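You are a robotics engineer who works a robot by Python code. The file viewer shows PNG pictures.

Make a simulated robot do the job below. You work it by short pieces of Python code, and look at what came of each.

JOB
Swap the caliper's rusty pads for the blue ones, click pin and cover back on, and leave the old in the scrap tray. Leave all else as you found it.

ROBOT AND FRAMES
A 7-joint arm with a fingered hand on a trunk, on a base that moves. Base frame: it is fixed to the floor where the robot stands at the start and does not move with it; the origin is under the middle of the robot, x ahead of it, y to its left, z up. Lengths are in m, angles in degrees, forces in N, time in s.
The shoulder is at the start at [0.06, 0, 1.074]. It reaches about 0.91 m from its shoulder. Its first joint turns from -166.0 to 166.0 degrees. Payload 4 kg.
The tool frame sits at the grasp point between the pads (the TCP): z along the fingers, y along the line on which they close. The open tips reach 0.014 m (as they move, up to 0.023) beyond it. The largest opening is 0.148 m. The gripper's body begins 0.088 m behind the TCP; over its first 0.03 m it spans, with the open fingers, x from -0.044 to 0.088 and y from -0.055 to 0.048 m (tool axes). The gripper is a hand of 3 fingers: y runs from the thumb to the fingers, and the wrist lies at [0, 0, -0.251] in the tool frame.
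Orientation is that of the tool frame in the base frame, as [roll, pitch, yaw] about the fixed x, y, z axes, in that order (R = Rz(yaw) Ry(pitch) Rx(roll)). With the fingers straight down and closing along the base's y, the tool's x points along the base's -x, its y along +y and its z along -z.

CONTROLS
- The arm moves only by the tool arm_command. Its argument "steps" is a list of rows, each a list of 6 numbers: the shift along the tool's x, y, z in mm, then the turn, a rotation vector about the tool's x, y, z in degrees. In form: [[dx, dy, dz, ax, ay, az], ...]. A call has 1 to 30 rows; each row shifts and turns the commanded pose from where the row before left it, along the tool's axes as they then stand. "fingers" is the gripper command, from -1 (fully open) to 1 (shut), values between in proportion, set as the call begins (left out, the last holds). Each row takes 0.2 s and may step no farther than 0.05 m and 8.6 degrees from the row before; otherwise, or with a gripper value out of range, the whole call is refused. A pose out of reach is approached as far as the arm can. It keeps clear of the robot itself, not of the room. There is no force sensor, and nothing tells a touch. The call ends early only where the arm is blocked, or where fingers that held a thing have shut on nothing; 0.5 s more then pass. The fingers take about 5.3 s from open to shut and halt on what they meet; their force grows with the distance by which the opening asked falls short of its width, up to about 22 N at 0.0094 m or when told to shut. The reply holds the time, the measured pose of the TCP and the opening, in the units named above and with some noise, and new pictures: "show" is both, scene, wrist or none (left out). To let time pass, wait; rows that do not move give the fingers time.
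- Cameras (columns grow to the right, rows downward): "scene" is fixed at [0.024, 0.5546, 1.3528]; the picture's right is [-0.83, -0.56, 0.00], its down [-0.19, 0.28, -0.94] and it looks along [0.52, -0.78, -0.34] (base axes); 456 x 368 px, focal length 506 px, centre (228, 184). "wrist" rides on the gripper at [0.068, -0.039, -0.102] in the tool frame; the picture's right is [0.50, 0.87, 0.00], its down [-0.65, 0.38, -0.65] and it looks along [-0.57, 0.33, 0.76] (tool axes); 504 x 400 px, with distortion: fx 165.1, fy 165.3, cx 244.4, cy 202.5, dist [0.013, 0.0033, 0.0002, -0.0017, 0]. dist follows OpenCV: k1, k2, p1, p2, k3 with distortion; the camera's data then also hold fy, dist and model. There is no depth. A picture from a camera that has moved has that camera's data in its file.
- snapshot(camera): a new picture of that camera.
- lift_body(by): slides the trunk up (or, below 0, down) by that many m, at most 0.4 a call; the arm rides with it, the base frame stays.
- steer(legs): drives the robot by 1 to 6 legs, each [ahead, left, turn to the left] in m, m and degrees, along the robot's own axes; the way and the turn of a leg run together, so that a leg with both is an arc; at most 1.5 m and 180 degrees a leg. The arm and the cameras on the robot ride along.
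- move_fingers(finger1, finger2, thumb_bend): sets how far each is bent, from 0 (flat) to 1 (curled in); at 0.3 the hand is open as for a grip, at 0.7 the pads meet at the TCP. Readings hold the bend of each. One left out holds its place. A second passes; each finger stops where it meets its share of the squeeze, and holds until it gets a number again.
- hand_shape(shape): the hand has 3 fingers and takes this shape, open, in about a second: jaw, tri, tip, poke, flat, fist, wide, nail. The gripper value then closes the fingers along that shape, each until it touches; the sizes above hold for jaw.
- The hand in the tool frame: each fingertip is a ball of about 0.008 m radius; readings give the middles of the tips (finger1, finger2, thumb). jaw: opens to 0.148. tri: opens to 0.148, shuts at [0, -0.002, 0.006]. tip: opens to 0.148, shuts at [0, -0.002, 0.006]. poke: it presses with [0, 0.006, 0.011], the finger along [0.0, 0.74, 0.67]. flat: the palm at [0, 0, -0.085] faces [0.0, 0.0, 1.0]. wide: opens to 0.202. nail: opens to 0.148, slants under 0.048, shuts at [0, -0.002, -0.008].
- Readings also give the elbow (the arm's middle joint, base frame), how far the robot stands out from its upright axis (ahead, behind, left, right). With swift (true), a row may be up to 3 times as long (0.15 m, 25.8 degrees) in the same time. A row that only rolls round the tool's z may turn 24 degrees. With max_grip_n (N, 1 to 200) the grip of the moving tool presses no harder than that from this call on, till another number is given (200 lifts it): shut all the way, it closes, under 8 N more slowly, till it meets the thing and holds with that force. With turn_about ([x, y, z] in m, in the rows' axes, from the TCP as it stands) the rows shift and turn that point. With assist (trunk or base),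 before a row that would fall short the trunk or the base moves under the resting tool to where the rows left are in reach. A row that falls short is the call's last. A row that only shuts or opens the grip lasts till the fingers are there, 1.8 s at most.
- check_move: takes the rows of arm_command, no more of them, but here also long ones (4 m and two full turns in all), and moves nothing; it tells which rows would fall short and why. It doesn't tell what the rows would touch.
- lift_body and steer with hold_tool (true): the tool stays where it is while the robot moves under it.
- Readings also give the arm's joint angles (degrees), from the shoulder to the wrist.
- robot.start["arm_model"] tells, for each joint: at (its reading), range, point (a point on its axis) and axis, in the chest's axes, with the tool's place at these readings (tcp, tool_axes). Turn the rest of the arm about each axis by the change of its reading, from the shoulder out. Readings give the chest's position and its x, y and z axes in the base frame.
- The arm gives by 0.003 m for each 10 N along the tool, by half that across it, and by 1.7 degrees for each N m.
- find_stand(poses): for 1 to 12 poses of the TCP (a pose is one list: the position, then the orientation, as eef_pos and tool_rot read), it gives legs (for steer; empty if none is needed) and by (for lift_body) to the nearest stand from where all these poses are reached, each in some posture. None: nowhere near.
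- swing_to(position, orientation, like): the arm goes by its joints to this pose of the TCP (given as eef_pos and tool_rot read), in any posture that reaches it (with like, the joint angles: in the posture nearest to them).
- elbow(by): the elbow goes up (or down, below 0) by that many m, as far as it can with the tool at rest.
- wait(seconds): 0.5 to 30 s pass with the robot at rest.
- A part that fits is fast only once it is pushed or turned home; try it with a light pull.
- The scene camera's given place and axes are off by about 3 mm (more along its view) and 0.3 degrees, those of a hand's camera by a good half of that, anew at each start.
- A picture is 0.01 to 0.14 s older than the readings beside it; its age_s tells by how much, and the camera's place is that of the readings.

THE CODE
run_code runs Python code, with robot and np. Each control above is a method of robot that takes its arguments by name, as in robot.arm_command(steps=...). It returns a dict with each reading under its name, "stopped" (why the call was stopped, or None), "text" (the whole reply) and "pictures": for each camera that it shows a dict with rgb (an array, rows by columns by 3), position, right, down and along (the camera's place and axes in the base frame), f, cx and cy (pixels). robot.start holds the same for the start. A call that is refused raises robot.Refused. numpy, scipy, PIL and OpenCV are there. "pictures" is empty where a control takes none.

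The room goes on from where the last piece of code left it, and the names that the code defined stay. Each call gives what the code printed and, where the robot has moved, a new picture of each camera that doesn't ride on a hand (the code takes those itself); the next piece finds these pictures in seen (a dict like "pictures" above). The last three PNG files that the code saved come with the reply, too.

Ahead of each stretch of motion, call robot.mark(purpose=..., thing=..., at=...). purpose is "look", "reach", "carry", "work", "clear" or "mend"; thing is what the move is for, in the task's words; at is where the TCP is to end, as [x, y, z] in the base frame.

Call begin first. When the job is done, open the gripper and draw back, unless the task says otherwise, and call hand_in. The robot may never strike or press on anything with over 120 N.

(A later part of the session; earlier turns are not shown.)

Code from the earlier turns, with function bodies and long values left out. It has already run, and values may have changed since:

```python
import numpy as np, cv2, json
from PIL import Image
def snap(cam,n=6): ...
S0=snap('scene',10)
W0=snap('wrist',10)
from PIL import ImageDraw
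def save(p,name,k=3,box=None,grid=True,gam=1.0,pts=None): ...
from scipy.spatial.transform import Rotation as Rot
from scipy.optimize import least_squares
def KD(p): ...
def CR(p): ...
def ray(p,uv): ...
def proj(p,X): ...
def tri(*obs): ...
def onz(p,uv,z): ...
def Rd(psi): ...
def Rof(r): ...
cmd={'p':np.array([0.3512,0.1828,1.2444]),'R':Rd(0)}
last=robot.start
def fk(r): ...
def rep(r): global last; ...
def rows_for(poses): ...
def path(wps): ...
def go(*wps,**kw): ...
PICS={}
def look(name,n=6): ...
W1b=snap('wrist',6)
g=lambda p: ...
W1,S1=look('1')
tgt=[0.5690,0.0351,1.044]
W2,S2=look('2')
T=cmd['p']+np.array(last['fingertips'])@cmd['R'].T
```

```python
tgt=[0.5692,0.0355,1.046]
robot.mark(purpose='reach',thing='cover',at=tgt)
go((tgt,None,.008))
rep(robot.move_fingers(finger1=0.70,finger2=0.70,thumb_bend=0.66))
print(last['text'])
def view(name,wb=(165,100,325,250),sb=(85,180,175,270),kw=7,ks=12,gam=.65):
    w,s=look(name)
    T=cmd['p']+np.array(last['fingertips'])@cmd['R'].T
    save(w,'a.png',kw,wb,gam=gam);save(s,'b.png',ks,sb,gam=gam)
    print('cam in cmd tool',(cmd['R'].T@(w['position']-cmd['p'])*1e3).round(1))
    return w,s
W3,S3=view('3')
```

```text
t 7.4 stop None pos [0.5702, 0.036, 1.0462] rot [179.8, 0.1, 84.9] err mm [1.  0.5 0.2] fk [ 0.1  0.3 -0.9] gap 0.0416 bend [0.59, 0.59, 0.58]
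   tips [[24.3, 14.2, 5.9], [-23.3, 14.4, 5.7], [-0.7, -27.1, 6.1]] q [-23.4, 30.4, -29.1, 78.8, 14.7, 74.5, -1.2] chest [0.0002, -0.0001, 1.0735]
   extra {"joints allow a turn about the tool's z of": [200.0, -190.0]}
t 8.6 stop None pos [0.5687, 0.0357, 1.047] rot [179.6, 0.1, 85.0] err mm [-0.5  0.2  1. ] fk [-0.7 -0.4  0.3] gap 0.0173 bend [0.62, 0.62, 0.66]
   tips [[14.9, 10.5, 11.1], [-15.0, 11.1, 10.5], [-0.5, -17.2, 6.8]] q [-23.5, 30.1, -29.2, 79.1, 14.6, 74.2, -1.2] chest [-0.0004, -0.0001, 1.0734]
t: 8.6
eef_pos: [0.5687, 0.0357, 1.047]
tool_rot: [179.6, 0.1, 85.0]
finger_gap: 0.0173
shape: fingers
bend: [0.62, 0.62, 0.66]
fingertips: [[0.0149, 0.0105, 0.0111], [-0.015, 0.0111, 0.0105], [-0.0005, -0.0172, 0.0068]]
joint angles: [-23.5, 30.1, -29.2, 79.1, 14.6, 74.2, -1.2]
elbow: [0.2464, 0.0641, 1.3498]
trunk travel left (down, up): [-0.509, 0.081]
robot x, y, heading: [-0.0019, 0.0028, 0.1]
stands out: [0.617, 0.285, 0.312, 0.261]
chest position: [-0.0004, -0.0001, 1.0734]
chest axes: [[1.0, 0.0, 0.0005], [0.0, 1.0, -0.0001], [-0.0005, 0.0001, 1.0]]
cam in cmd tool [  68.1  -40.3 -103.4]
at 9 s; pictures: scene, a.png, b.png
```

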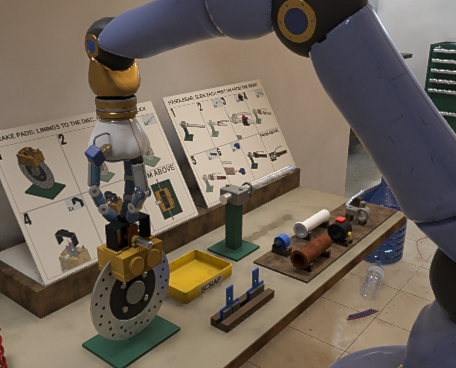

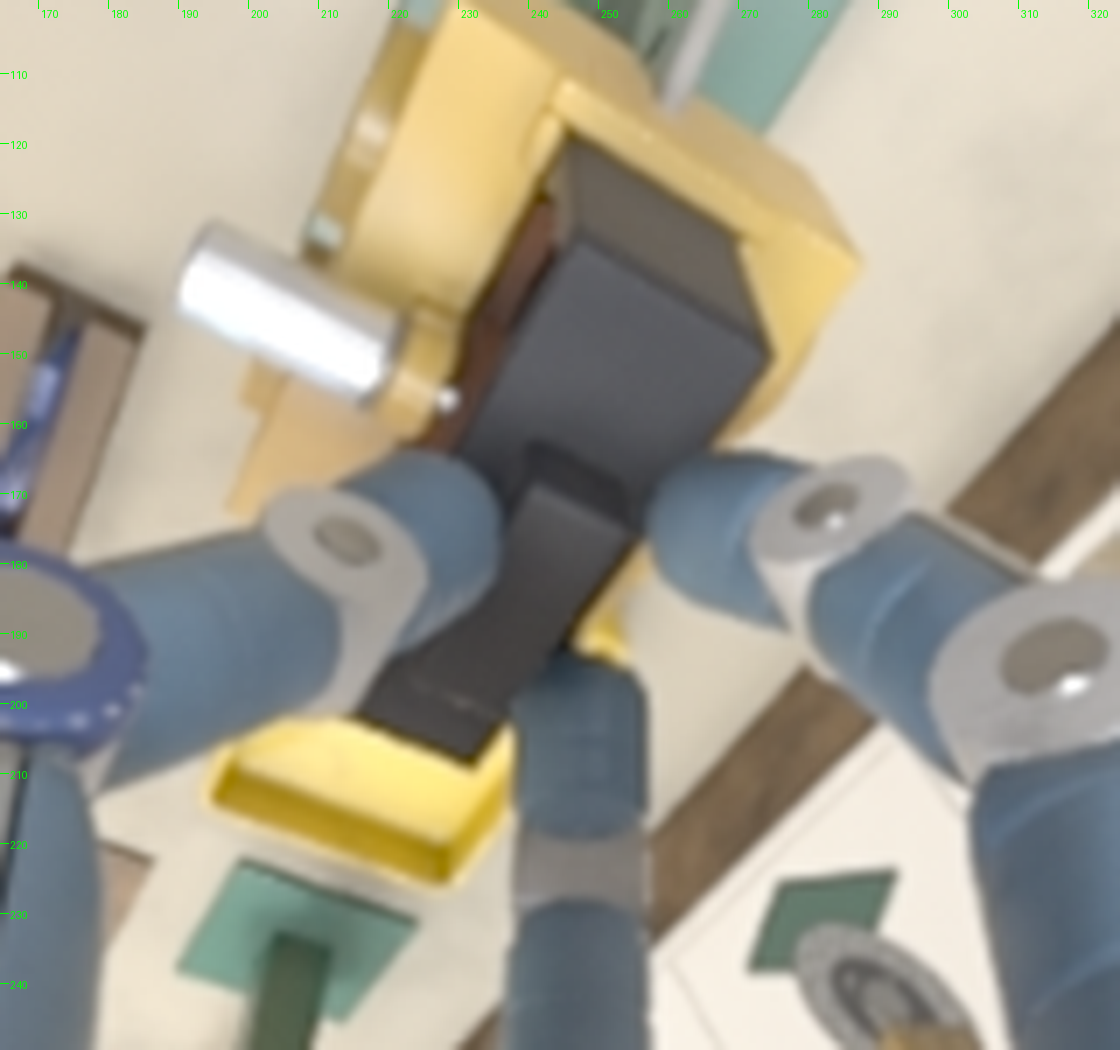

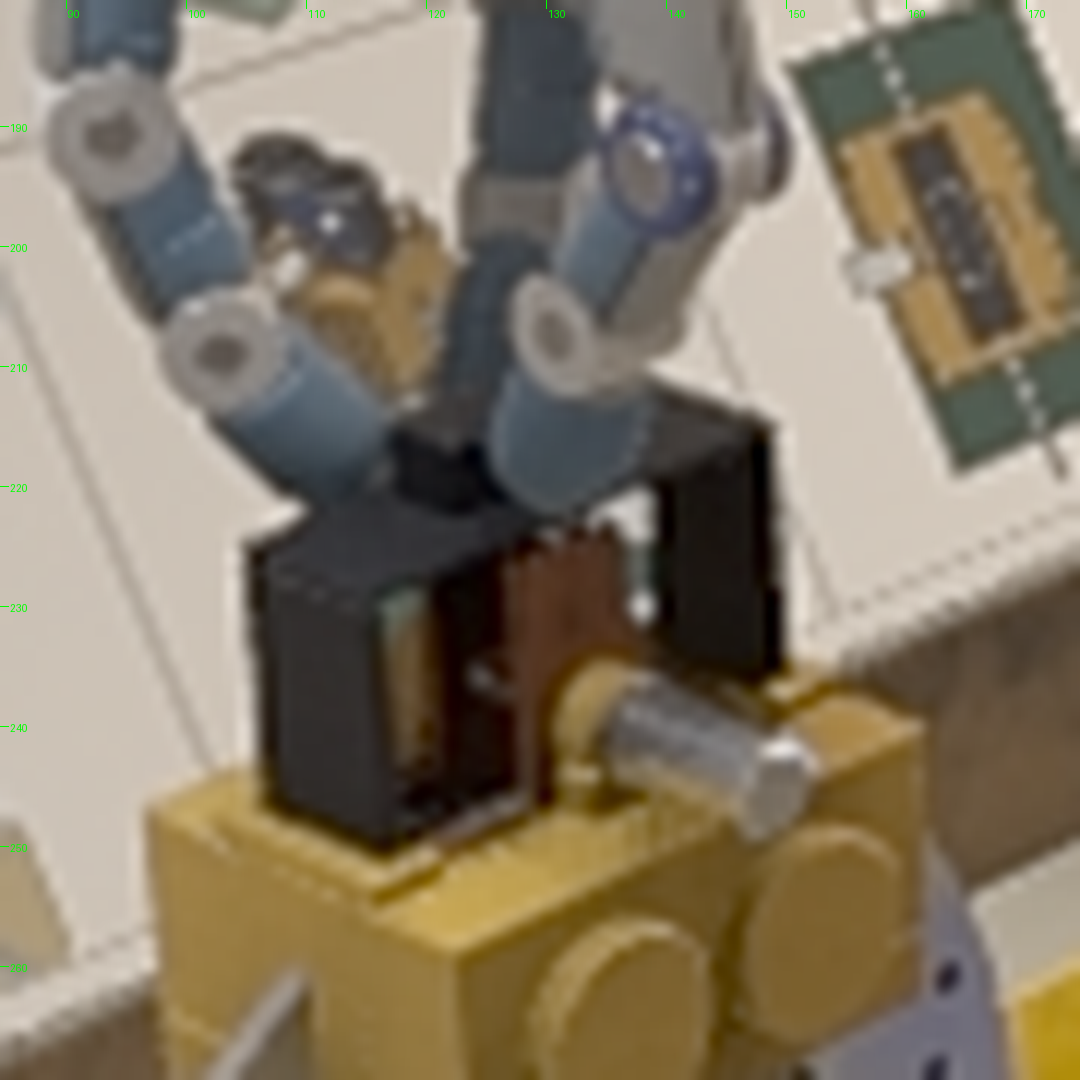

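```python
robot.mark(purpose='mend',thing='cover',at=list(map(float,cmd['p'])))
rep(robot.move_fingers(finger1=0.625,finger2=0.625,thumb_bend=0.635))
W4,S4=view('4')
```

```text
t 9.8 stop None pos [0.5689, 0.0355, 1.0465] rot [179.8, 0.1, 84.9] err mm [-0.3  0.   0.5] fk [ 0.6  0.4 -0.4] gap 0.0231 bend [0.62, 0.62, 0.63]
   tips [[19.8, 10.4, 5.6], [-19.7, 11.2, 5.9], [-0.1, -20.6, 6.4]] q [-23.4, 30.4, -29.1, 78.7, 14.7, 74.5, -1.2] chest [0.0002, -0.0001, 1.0735]
cam in cmd tool [  67.9  -38.5 -102.9]
at 10 s; pictures: scene, a.png, b.png
```

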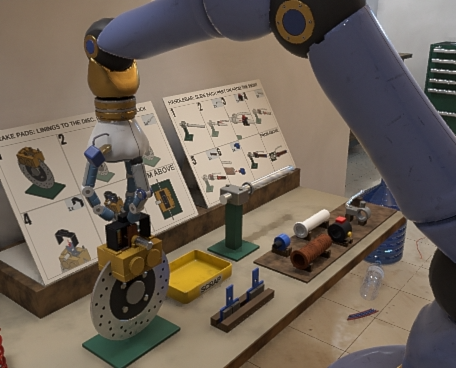

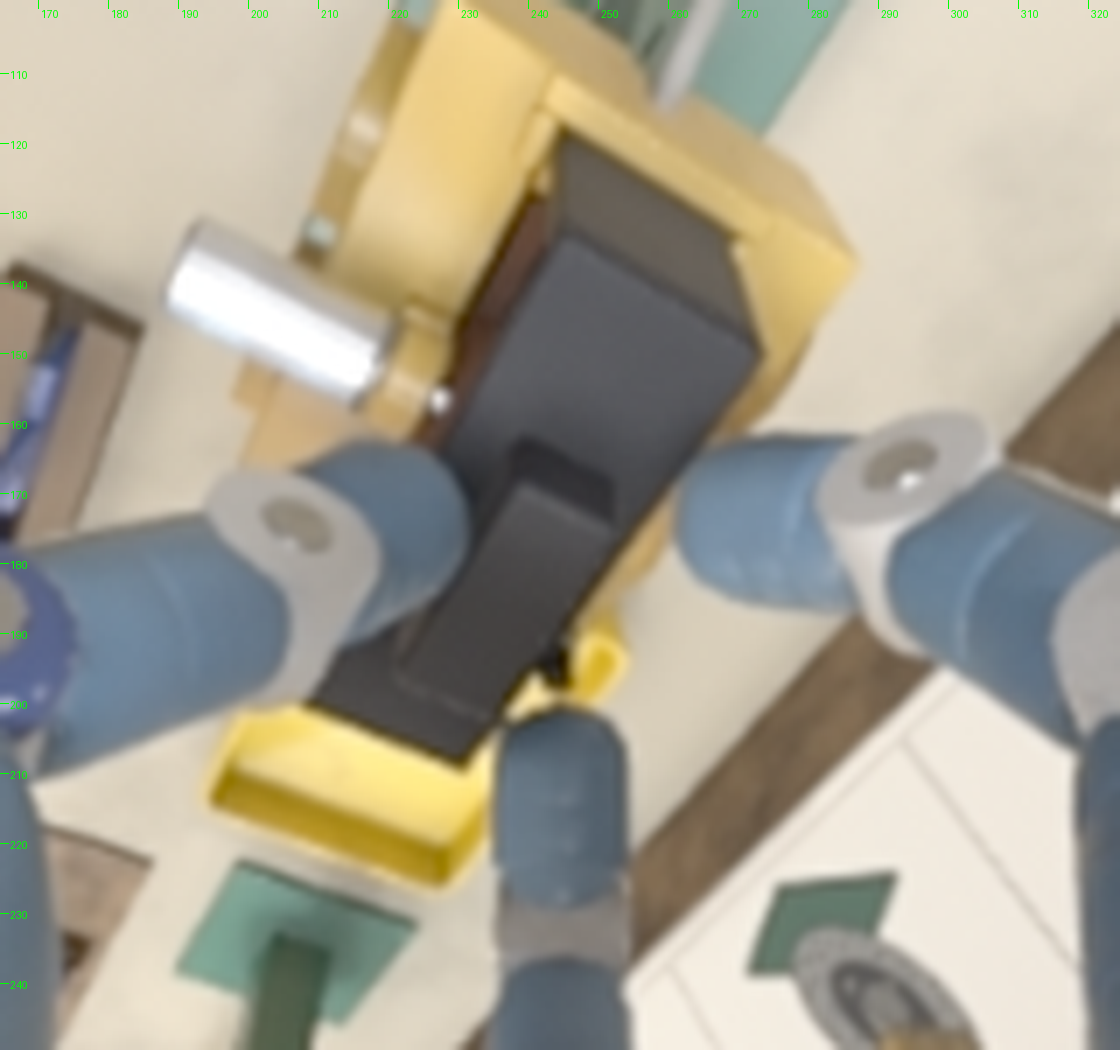

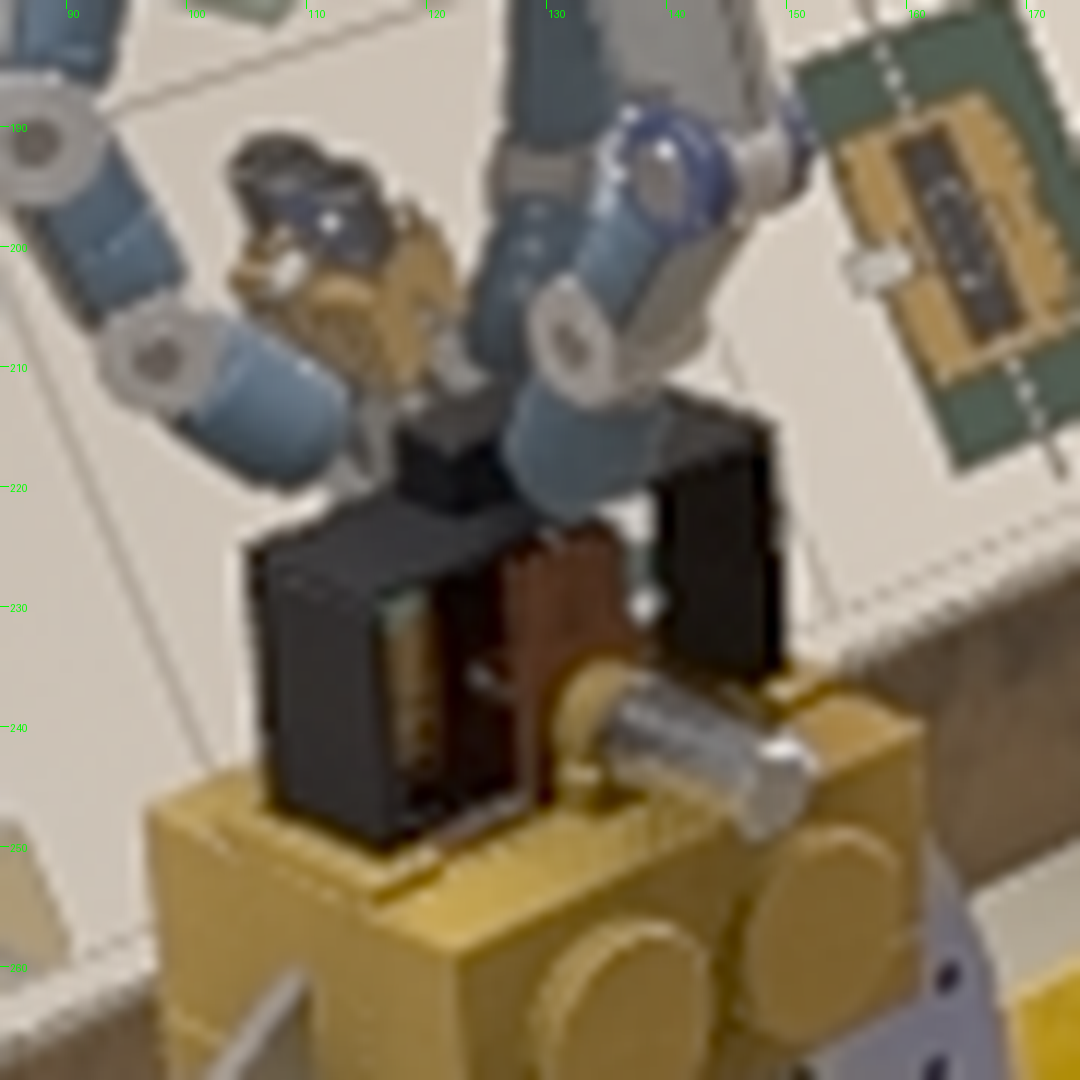

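```python
from scipy.ndimage import map_coordinates, gaussian_filter
def edge_meas(p,A,B,rng=2.5,step=1.0,thr=3,trim=1.5):
    a,b=proj(p,[A,B]);L=np.linalg.norm(b-a)
    if L<2*trim+.5: ts=np.array([.5])
    else: ts=np.linspace(trim/L,1-trim/L,max(2,int((L-2*trim)/step)+1))
    X=A+np.outer(ts,B-A);uv=proj(p,X);n=np.array([-(b-a)[1],(b-a)[0]])/L
    ss=np.arange(-rng,rng+.01,.1);out=[]
    if '_g' not in p:
        im=np.asarray(p['rgb'],float);p['_g']=[[gaussian_filter(im[...,c],.6,order=o) for c in range(3)] for o in((0,1),(1,0))]
    q=uv[:,None,:]+ss[None,:,None]*n
    G=np.zeros(q.shape[:2])
    for c in range(3):
        G+=map_coordinates(p['_g'][0][c]*n[0]+p['_g'][1][c]*n[1],[q[...,1],q[...,0]],order=3)**2
    G=np.sqrt(G/3)
    for i,t in enumerate(ts):
        g=G[i];pk=[j for j in range(1,len(ss)-1) if g[j]>=g[j-1] and g[j]>g[j+1] and g[j]>thr]
        if pk:
            j=max(pk,key=lambda j:g[j]*np.exp(-ss[j]**2/(2*(rng*.7)**2)));out.append((t,q[i,j],n,g[j]))
    return out
def adj(p,d):
    q=dict(p);Q=Rot.from_rotvec(np.radians(d[3:6])).as_matrix()
    q['position']=p['position']+np.array(d[:3])*1e-3
    for k in('right','down','along'): q[k]=Q@p[k]
    return q
def Rz(a): return Rot.from_euler('z',a,degrees=True).as_matrix()
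def fit(P0,sig,fn,iters=(3,2,1.5),verbose=True,extra=None):
    # fn(P)-> list of (cam, [(A,B),..])
    keys=list(sig);P=dict(P0)
    for rng in iters:
        M=[[edge_meas(c,A,B,rng) for A,B in segs] for c,segs in fn(P)]
        def res(x,parts=False):
            Q=dict(P);Q.update(zip(keys,x));o=[]
            for (c,segs),m in zip(fn(Q),M):
                X=[];U=[];N=[];Wt=[]
                for (A,B),mm in zip(segs,m):
                    for t,uv,n,g in mm: X.append(A+t*(B-A));U.append(uv);N.append(n);Wt.append(min(1,g/8)*min(1,np.sqrt(5/len(mm))))
                if X:o.append(((proj(c,X)-U)*N).sum(1)*Wt/.3)
            if parts:return o
            o=np.concatenate(o);o=np.sign(o)*np.sqrt(2*np.log1p(o**2/2))
            return np.r_[o,[(Q[k]-P0[k])/sig[k] for k in keys],extra(Q) if extra else []]
        x0=np.array([P[k] for k in keys],float)
        s=least_squares(lambda d:res(x0+d),np.zeros(len(keys)),diff_step=None,max_nfev=15);P.update(zip(keys,x0+s.x))
    sd=np.sqrt(np.diag(np.linalg.inv(s.jac.T@s.jac)))
    if verbose:
        print(' '.join(f'{k}={P[k]:.2f}({e:.2f})' for k,e in zip(keys,sd)));print('rms px',[round(float(np.sqrt(np.mean(o**2))*.3),2) for o in res(x0+s.x,True)])
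    return P
def overlay(c,segs,name,k,box,gam=.65):
    save(c,name,k,box,gam=gam);im=Image.open(name);d=ImageDraw.Draw(im)
    for A,B in segs:
        q=(proj(c,np.linspace(A,B,5))-box[:2]+.5)*k;d.line([tuple(x) for x in q],fill=(255,0,255))
    im.save(name)
def prep(p):
    edge_meas(p,np.array([.56,0,1.]),np.array([.56,.02,1.]));return p
def CW(P):
    R=Rz(P['yaw']);o=np.array([P['x'],P['y'],P['z']]);return lambda *a:(o+R@np.array(a,float))*1e-3
def calsegs(P):
    T=CW(P);a,b,h=P['ca'],P['cb'],P['ch'];u,v=P['bu'],P['bv'];ra,rb,rh=P['ra'],P['rb'],P['rh'];g0,g1,gv,gz=P['g0'],P['g1'],P['gv'],P['gz']
    return dict(cN=(T(-a,b,h),T(-a,-b,h)),cF=(T(a,b,h),T(a,-b,h)),cL=(T(-a,b,h),T(a,b,h)),cR=(T(-a,-b,h),T(a,-b,h)),
      cFL=(T(a,b,h),T(a,b,6)),cNR=(T(-a,-b,h),T(-a,-b,6)),
      bN=(T(-u,v,0),T(-u,-v,0)),bF=(T(u,v,0),T(u,-v,0)),bL=(T(-u,v,0),T(u,v,0)),bR=(T(-u,-v,0),T(u,-v,0)),
      bNL=(T(-u,v,0),T(-u,v,-30)),bFL=(T(u,v,0),T(u,v,-30)),bNR=(T(-u,-v,0),T(-u,-v,-30)),
      rL=(T(-ra,rb,rh),T(ra,rb,rh)),rR=(T(-ra,-rb,rh),T(ra,-rb,rh)),rN=(T(-ra,rb,rh),T(-ra,-rb,rh)),rF=(T(ra,rb,rh),T(ra,-rb,rh)),rLb=(T(-ra,rb,h),T(ra,rb,h)),rNb=(T(-ra,rb,h),T(-ra,-rb,h)),rFL=(T(ra,rb,h),T(ra,rb,rh)),
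      gN=(T(g0,gv,gz),T(g0,-gv,gz)),gF=(T(g1,gv,gz),T(g1,-gv,gz)),gL=(T(g0,gv,gz),T(g1,gv,gz)),gR=(T(g0,-gv,gz),T(g1,-gv,gz)))
def pick(D,spec):
    o=[]
    for s in spec.split():
        s=s.split(':');A,B=D[s[0]];t0,t1=(float(s[1]),float(s[2])) if len(s)>1 else (0,1);o.append((A+t0*(B-A),A+t1*(B-A)))
    return o
VS={'s':(prep(S0),'cF:0:.3 cR cFL cNR bN:0:.5 bN:.8:1 bF:0:.2 bL:0:.25 bR:0:.25 bNL bFL bNR rL rR rN rF rLb rNb rFL gF:0:.2 gR:0:.5'),
 'w1':(prep(W1),'cN:0:.6 cF cL cR cFL bN:0:.35 bN:.75:1 bF:0:.1 bL:0:.25 bR:0:.25 bFL rL rLb gN:0:.3 gF:0:.2 gL:0:.4 gL:.7:1'),
 'w2':(prep(W2),'cN:0:.4 cF cL cR cFL bN:0:.35 bF:0:.1 bL:0:.25 bFL rL rLb gN:0:.3 gF:0:.2 gL:0:.4 gL:.7:1'),
 'w4':(prep(W4),'cN:0:.35 cF:0:.3 cF:.87:1 cL cR cFL bN:0:.35 bF:0:.1 bL:0:.25 bFL rL rLb gN:0:.3 gF:0:.2 gL:0:.4 gL:.7:1')}
P0=dict(x=562,y=36.3,z=989.3,yaw=-4.9,ca=12.2,cb=35.3,ch=42,bu=31.3,bv=40.2,ra=6,rb=15,rh=53.5,g0=-37,g1=60,gv=69,gz=-181)
sig={k:3 for k in P0}
for v in VS:
    for i in range(6): P0[f'{v}_{i}']=0;sig[f'{v}_{i}']=([2.5,.25] if v=='s' else [.8,.15])[i//3]
def fn(P):
    D=calsegs(P);return [(adj(c,[P[f'{v}_{i}'] for i in range(6)]),pick(D,sp)) for v,(c,sp) in VS.items()]
PC=fit(P0,sig,fn)
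o=fn(PC);overlay(*o[0],'a.png',12,(85,200,175,290));overlay(*o[3],'b.png',7,(175,45,305,220))
for (c,_),k in zip(o[1:],'124'):
    print(k,c['position']-c['cmd']['p'], 'rib top in cmd-aligned tool',c['cmd']['R'].T@(CW(PC)(0,0,PC['rh'])-c['position'])+[.068,-.039,-.102])
```

```text
x=562.87(0.52) y=35.12(0.60) z=987.58(0.82) yaw=-5.12(0.10) ca=12.52(0.07) cb=35.33(0.16) ch=42.26(0.22) bu=31.61(0.13) bv=40.49(0.18) ra=6.34(0.25) rb=14.96(0.10) rh=53.43(0.25) g0=-41.16(0.29) g1=59.05(0.40) gv=69.88(0.36) gz=-179.98(0.83) s_0=1.32(2.12) s_1=1.35(2.05) s_2=1.47(1.87) s_3=0.00(0.11) s_4=0.22(0.10) s_5=-0.10(0.13) w1_0=0.63(0.49) w1_1=0.01(0.48) w1_2=-1.24(0.50) w1_3=-0.14(0.08) w1_4=0.03(0.07) w1_5=-0.14(0.11) w2_0=-0.82(0.48) w2_1=-0.40(0.47) w2_2=1.62(0.48) w2_3=0.05(0.08) w2_4=0.06(0.07) w2_5=0.20(0.11) w4_0=0.00(0.48) w4_1=0.33(0.47) w4_2=-0.41(0.48) w4_3=0.02(0.08) w4_4=0.12(0.07) w4_5=0.05(0.11)
rms px [0.22, 0.12, 0.11, 0.1]
1 [-0.0334  0.0709  0.1032] rib top in cmd-aligned tool [ 0.0035 -0.0059  0.0451]
2 [-0.0333  0.0711  0.1022] rib top in cmd-aligned tool [-0.0005 -0.0058  0.0032]
4 [-0.0326  0.0712  0.1025] rib top in cmd-aligned tool [-0.0011 -0.0067  0.0055]
at 10 s; pictures: a.png, b.png
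```

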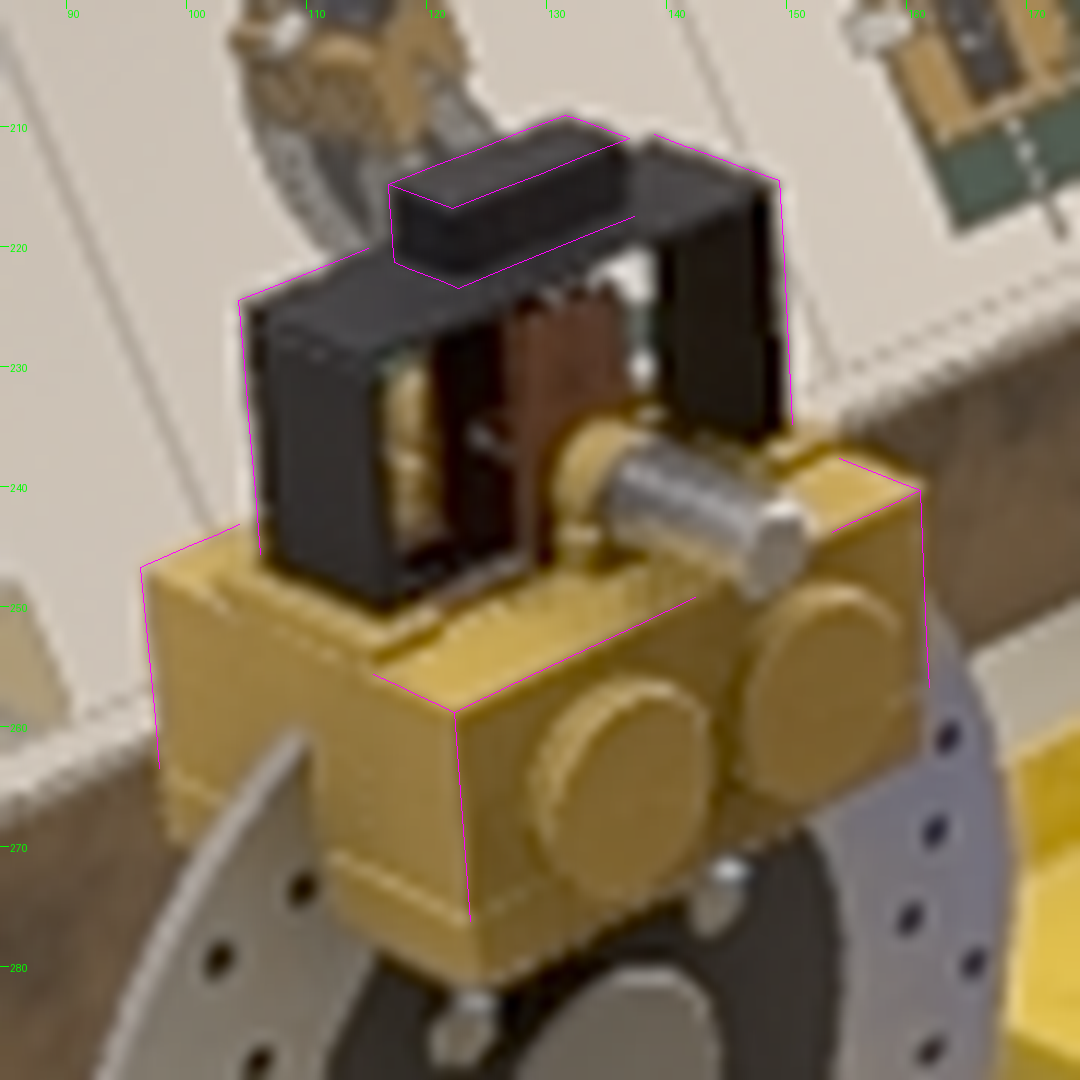

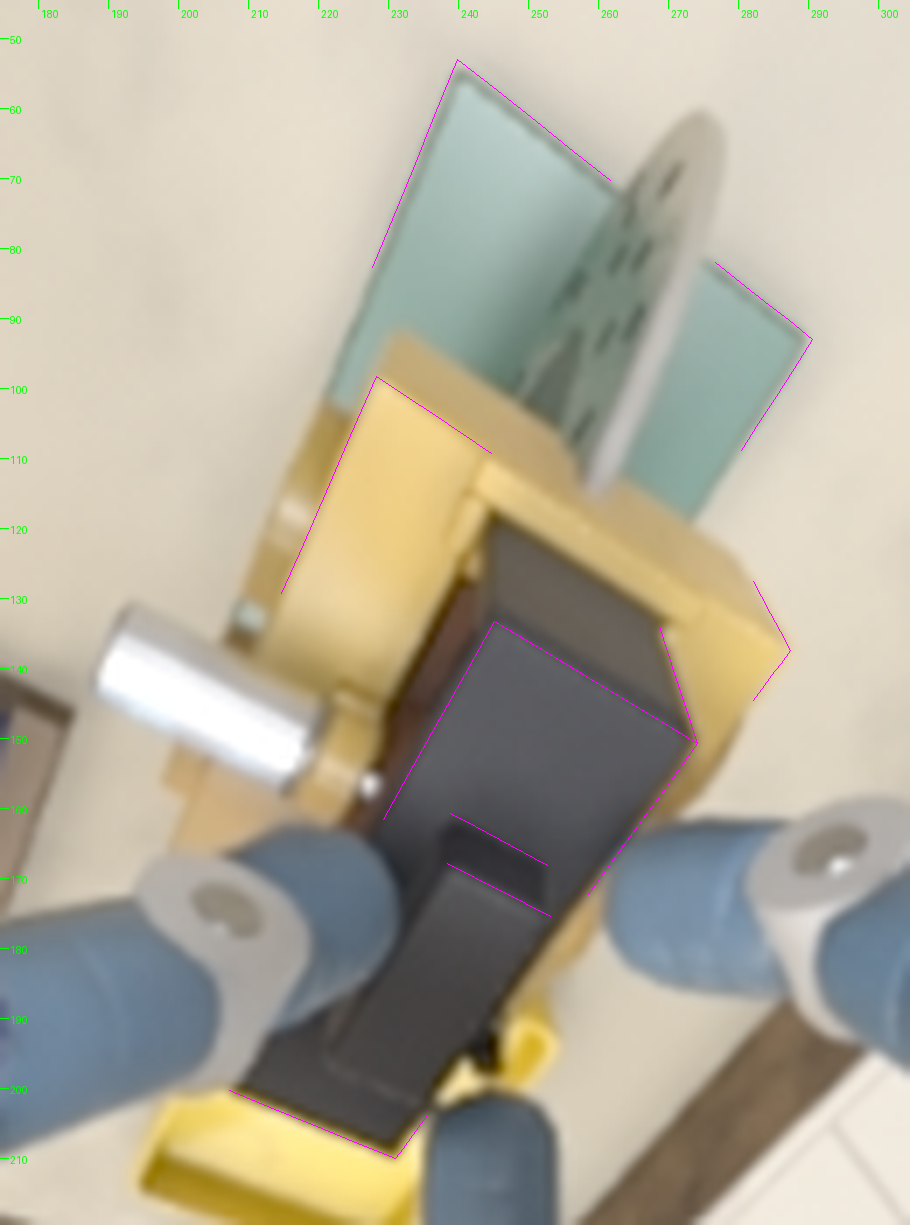

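```python
robot.mark(purpose='reach',thing='cover',at=list(map(float,cmd['p'])))
rep(robot.move_fingers(finger1=0.665,finger2=0.665,thumb_bend=0.645))
W5,S5=view('5',wb=(195,140,295,230),kw=12)
```

```text
t 11.1 stop None pos [0.5688, 0.0356, 1.0465] rot [179.8, 0.0, 84.9] err mm [-0.4  0.1  0.5] fk [-0.1  0.2 -0.6] gap 0.0149 bend [0.66, 0.67, 0.63]
   tips [[12.7, 7.1, 7.1], [-11.3, 7.2, 4.9], [-0.4, -19.5, 5.1]] q [-23.4, 30.3, -29.1, 78.9, 14.7, 74.4, -1.2] chest [0.0001, -0.0001, 1.0735]
cam in cmd tool [  67.8  -38.7 -102.9]
at 11 s; pictures: scene, a.png, b.png
```

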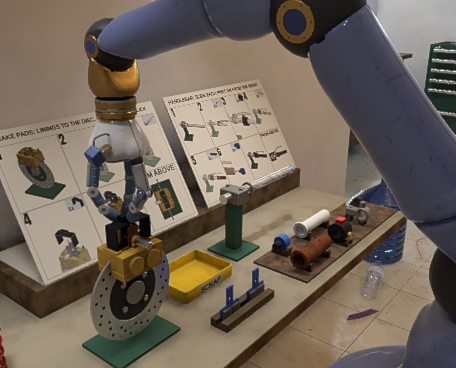

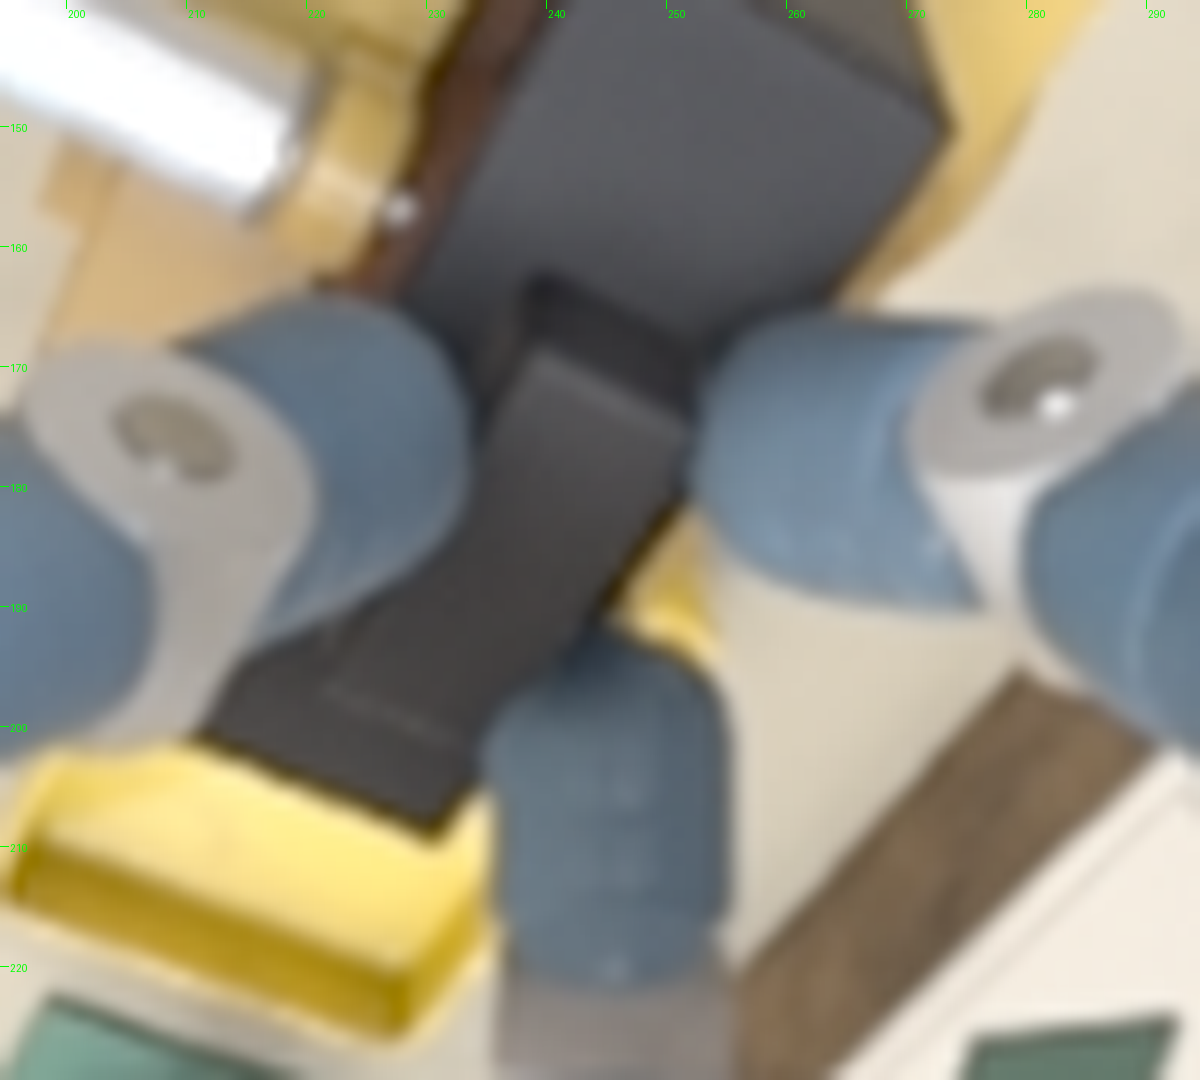

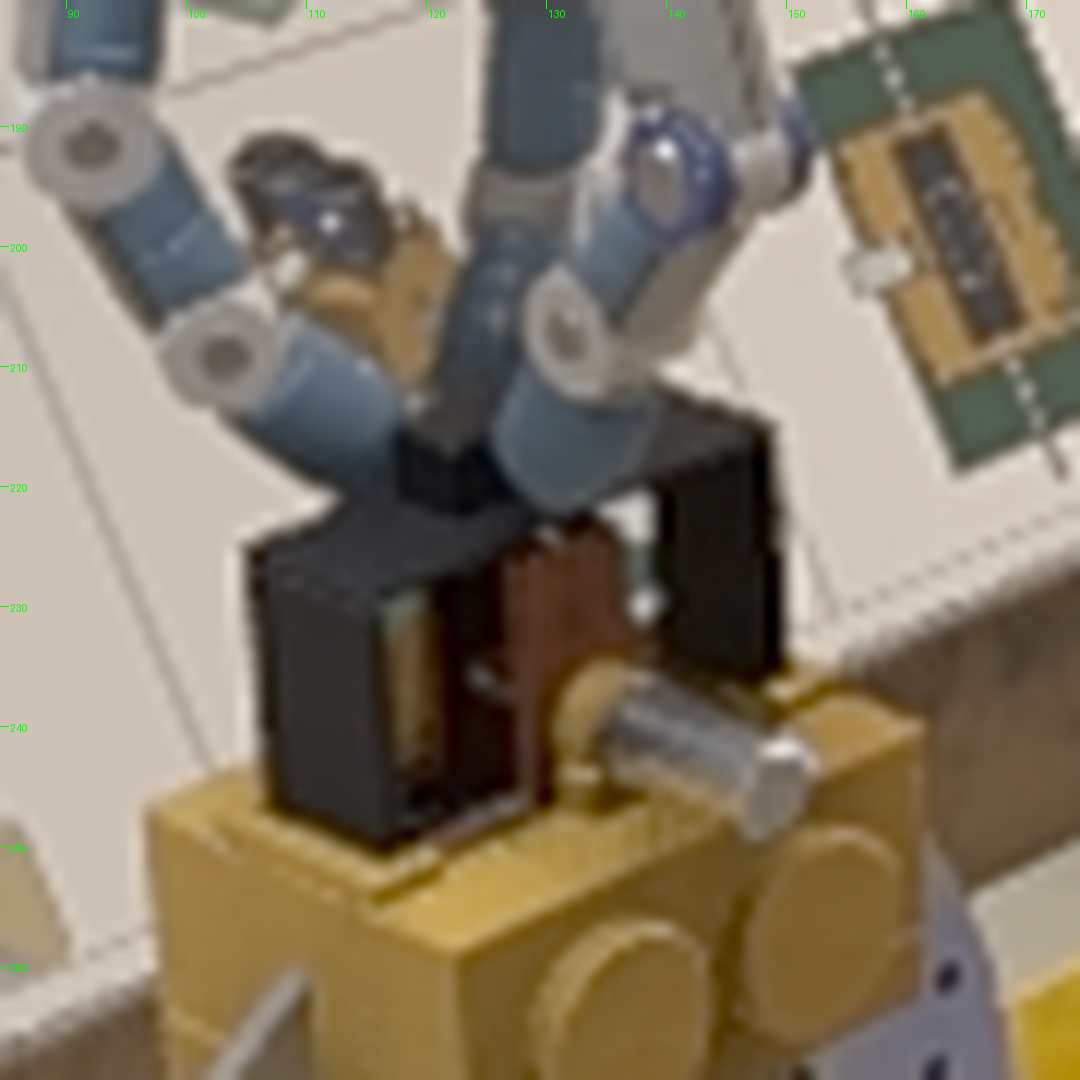

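```python
tgt=cmd['p']+[0,0,-.0017]
robot.mark(purpose='reach',thing='cover',at=list(map(float,tgt)))
go((tgt,None,.008))
rep(robot.move_fingers(finger1=0.69,finger2=0.69,thumb_bend=0.675))
W6,S6=view('6',wb=(195,140,295,230),kw=12)
```

```text
t 11.8 stop None pos [0.5693, 0.0347, 1.0449] rot [179.9, 0.1, 84.9] err mm [ 0.1 -0.8  0.6] fk [-0.3 -0.6  0.4] gap 0.0165 bend [0.66, 0.65, 0.64]
   tips [[13.6, 8.5, 4.5], [-14.9, 8.1, 5.8], [0.6, -19.9, 6.4]] q [-23.3, 30.4, -29.1, 78.9, 14.7, 74.4, -1.3] chest [-0.0001, -0.0, 1.0735]
   extra {"joints allow a turn about the tool's z of": [200.0, -190.0]}
t 12.9 stop None pos [0.5694, 0.0349, 1.0476] rot [179.9, 0.1, 84.9] err mm [ 0.2 -0.6  3.3] fk [-0.2 -0.2  2.5] gap 0.0113 bend [0.67, 0.67, 0.67]
   tips [[9.7, 7.0, 8.4], [-9.4, 7.6, 7.7], [0.0, -18.6, 8.5]] q [-23.3, 30.4, -29.1, 78.6, 14.6, 74.7, -1.2] chest [-0.0003, 0.0004, 1.0736]
cam in cmd tool [  67.5  -40.5 -105. ]
at 13 s; pictures: scene, a.png, b.png
```

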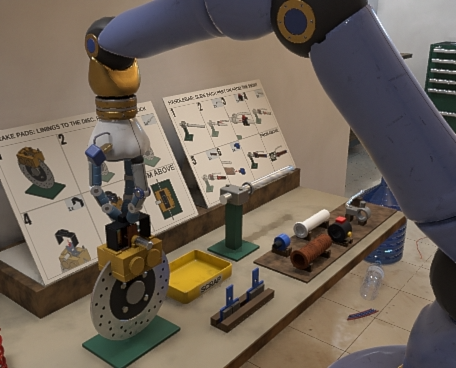

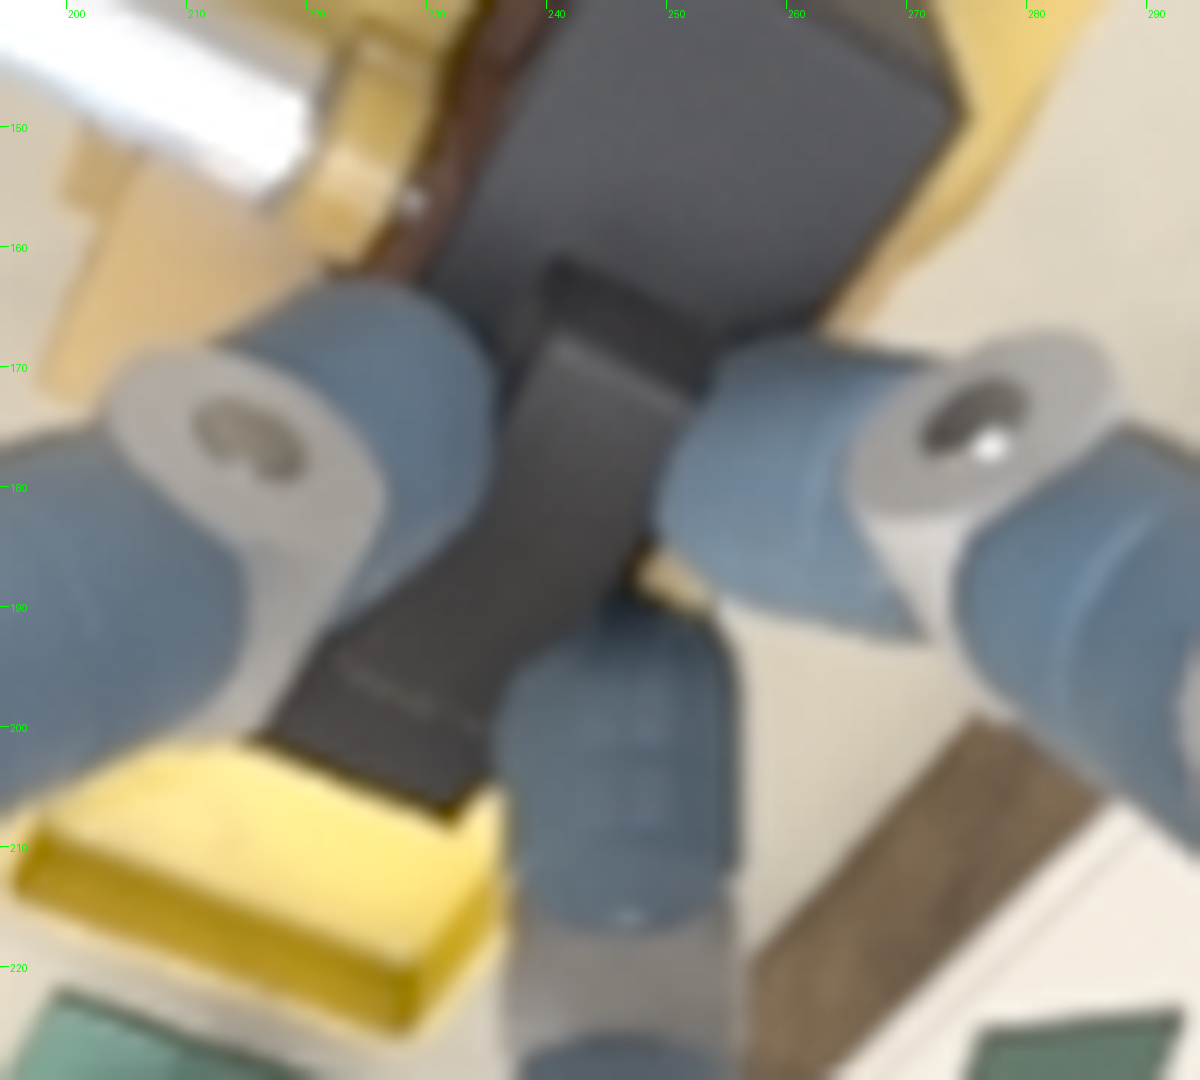

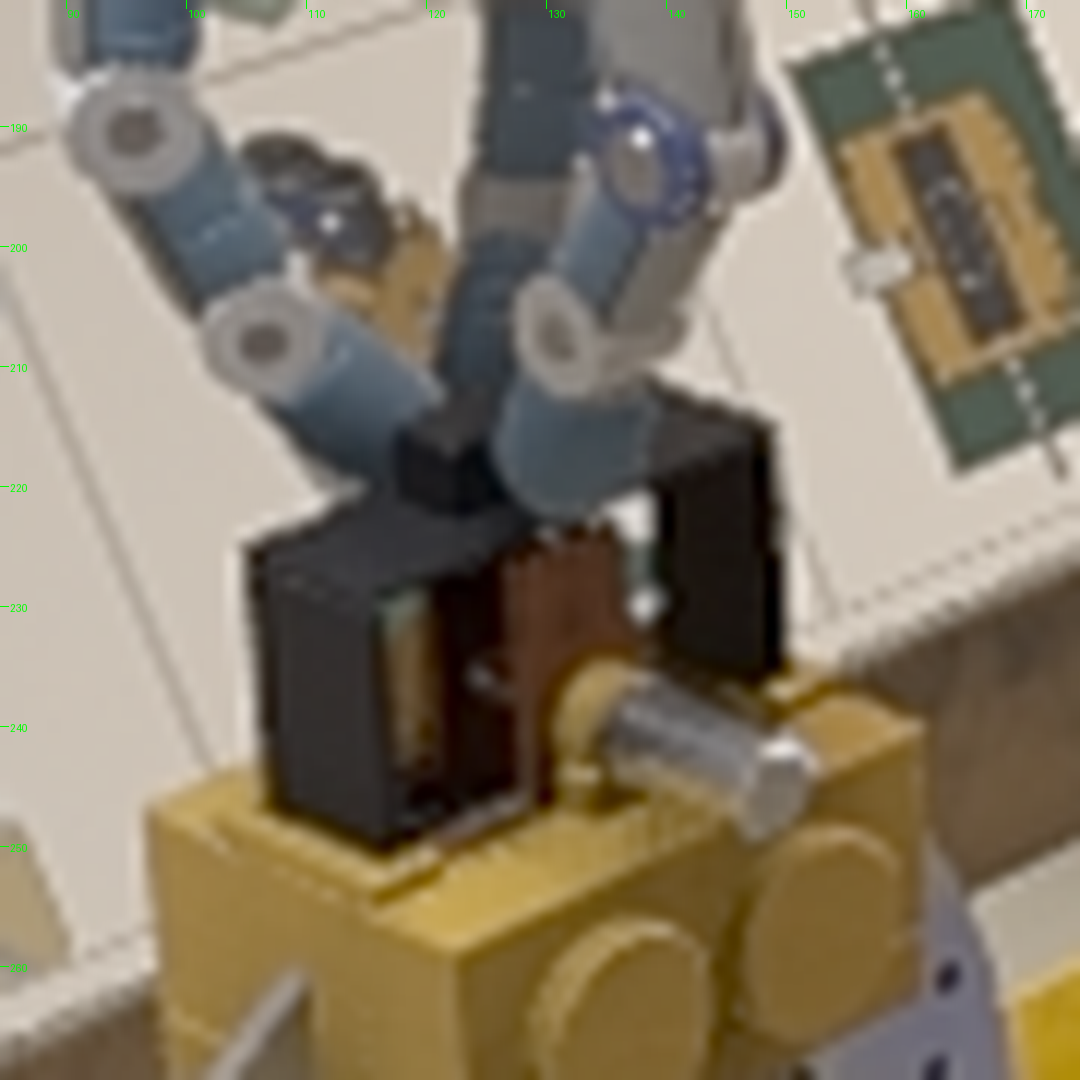

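```python
COVER_CMD=dict(cmd)
tgt=cmd['p']+[0,0,.022]
robot.mark(purpose='work',thing='cover',at=list(map(float,tgt)))
go((tgt,None,.003))
W7,S7=view('7',sb=(85,170,175,270),ks=10)
```

```text
t 14.9 stop None pos [0.5687, 0.0356, 1.0674] rot [179.8, 0.1, 84.9] err mm [-0.5  0.1  1.1] fk [-0.7  0.4  2.3] gap 0.0112 bend [0.67, 0.67, 0.67]
   tips [[9.7, 7.0, 8.4], [-9.4, 7.6, 7.7], [0.0, -17.0, 8.6]] q [-23.1, 29.5, -29.2, 76.1, 14.2, 77.7, -0.8] chest [-0.0006, 0.0009, 1.0746]
   extra {"joints allow a turn about the tool's z of": [200.0, -190.0]}
cam in cmd tool [  68.   -39.3 -103.1]
at 15 s; pictures: scene, a.png, b.png
```

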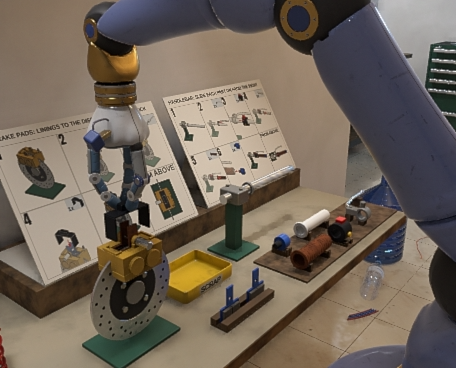

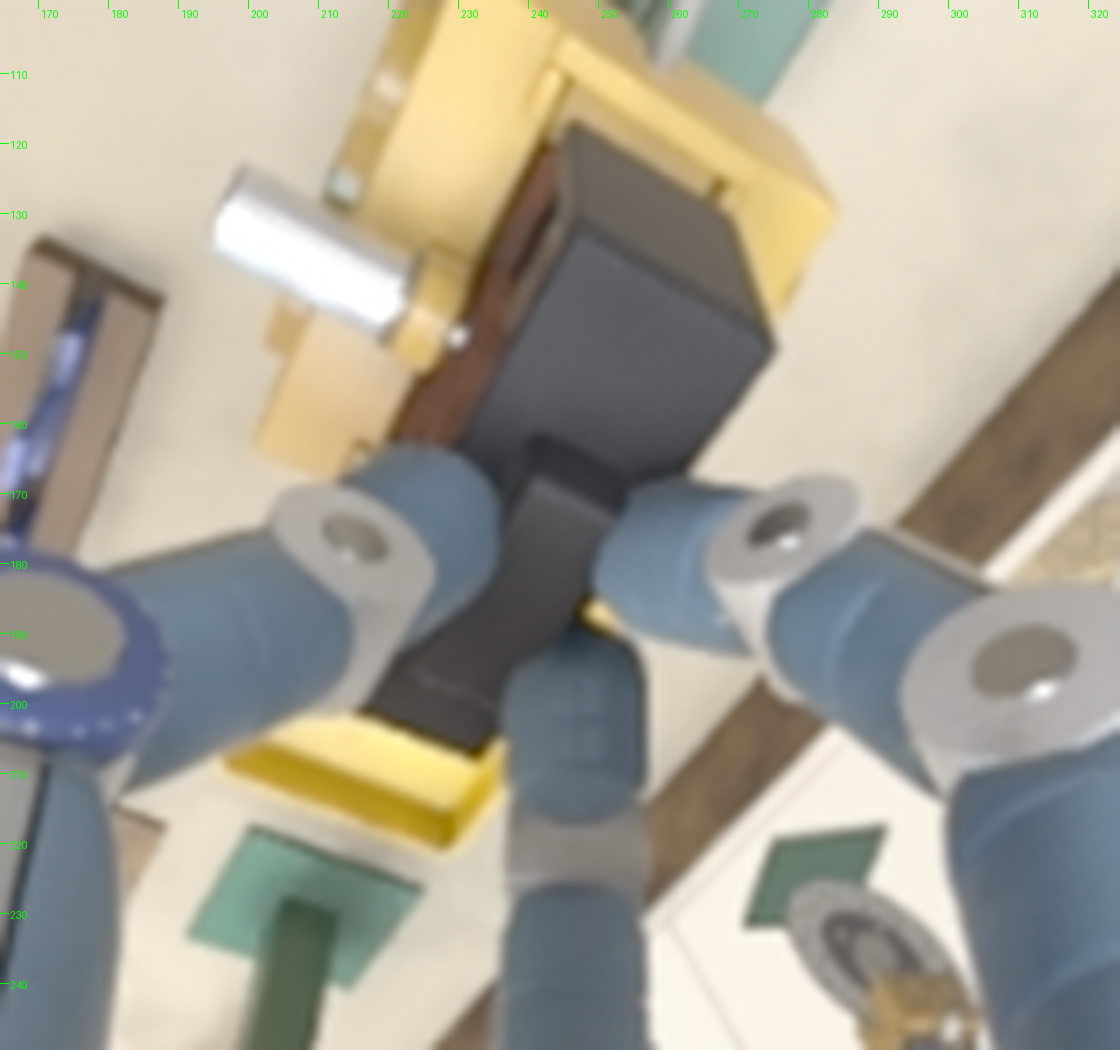

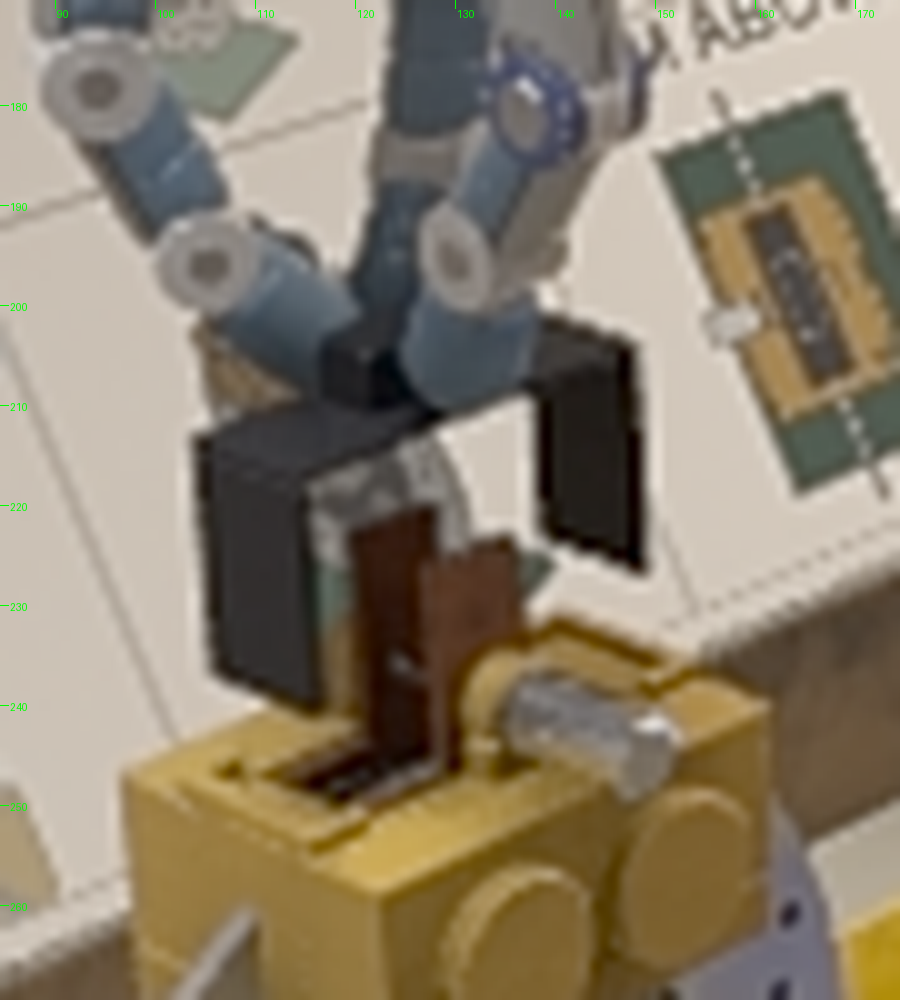

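```python
SC=lambda s:adj(s,[PC[f's_{i}'] for i in range(6)])
for n,uv in [('ring',(230,140)),('spring',(209,190)),('blue',(232,173)),('white',(254,156)),('edge',(170,66)),('edge',(280,150)),('edge',(115,24))]: print(n,onz(W0,uv,.803))
o=fn(PC);w1,w2=o[1][0],o[2][0]
X,e=tri((SC(S0),(226.7,325.3)),(w2,(164.5,139.3)));print(X,e)
for z in (.800,.802,.804,.806): print(z,proj(SC(S0),[X[0],X[1],z]))
save(W2,'a.png',10,(135,120,235,230),gam=.8)
```

```text
ring [0.4805 0.2017 0.803 ]
spring [0.7054 0.2192 0.803 ]
blue [0.5874 0.264  0.803 ]
white [0.488  0.2995 0.803 ]
edge [ 0.3915 -0.0117  0.803 ]
edge [0.425  0.3648 0.803 ]
edge [ 0.3822 -0.1314  0.803 ]
[ 0.4444 -0.07    0.8171] [array([-0.1,  0.1]), array([-0.1,  0.1])]
0.8 [[226.5386 333.5315]]
0.802 [[226.5411 332.5839]]
0.804 [[226.5437 331.6348]]
0.806 [[226.5463 330.6842]]
at 15 s; pictures: a.png
```

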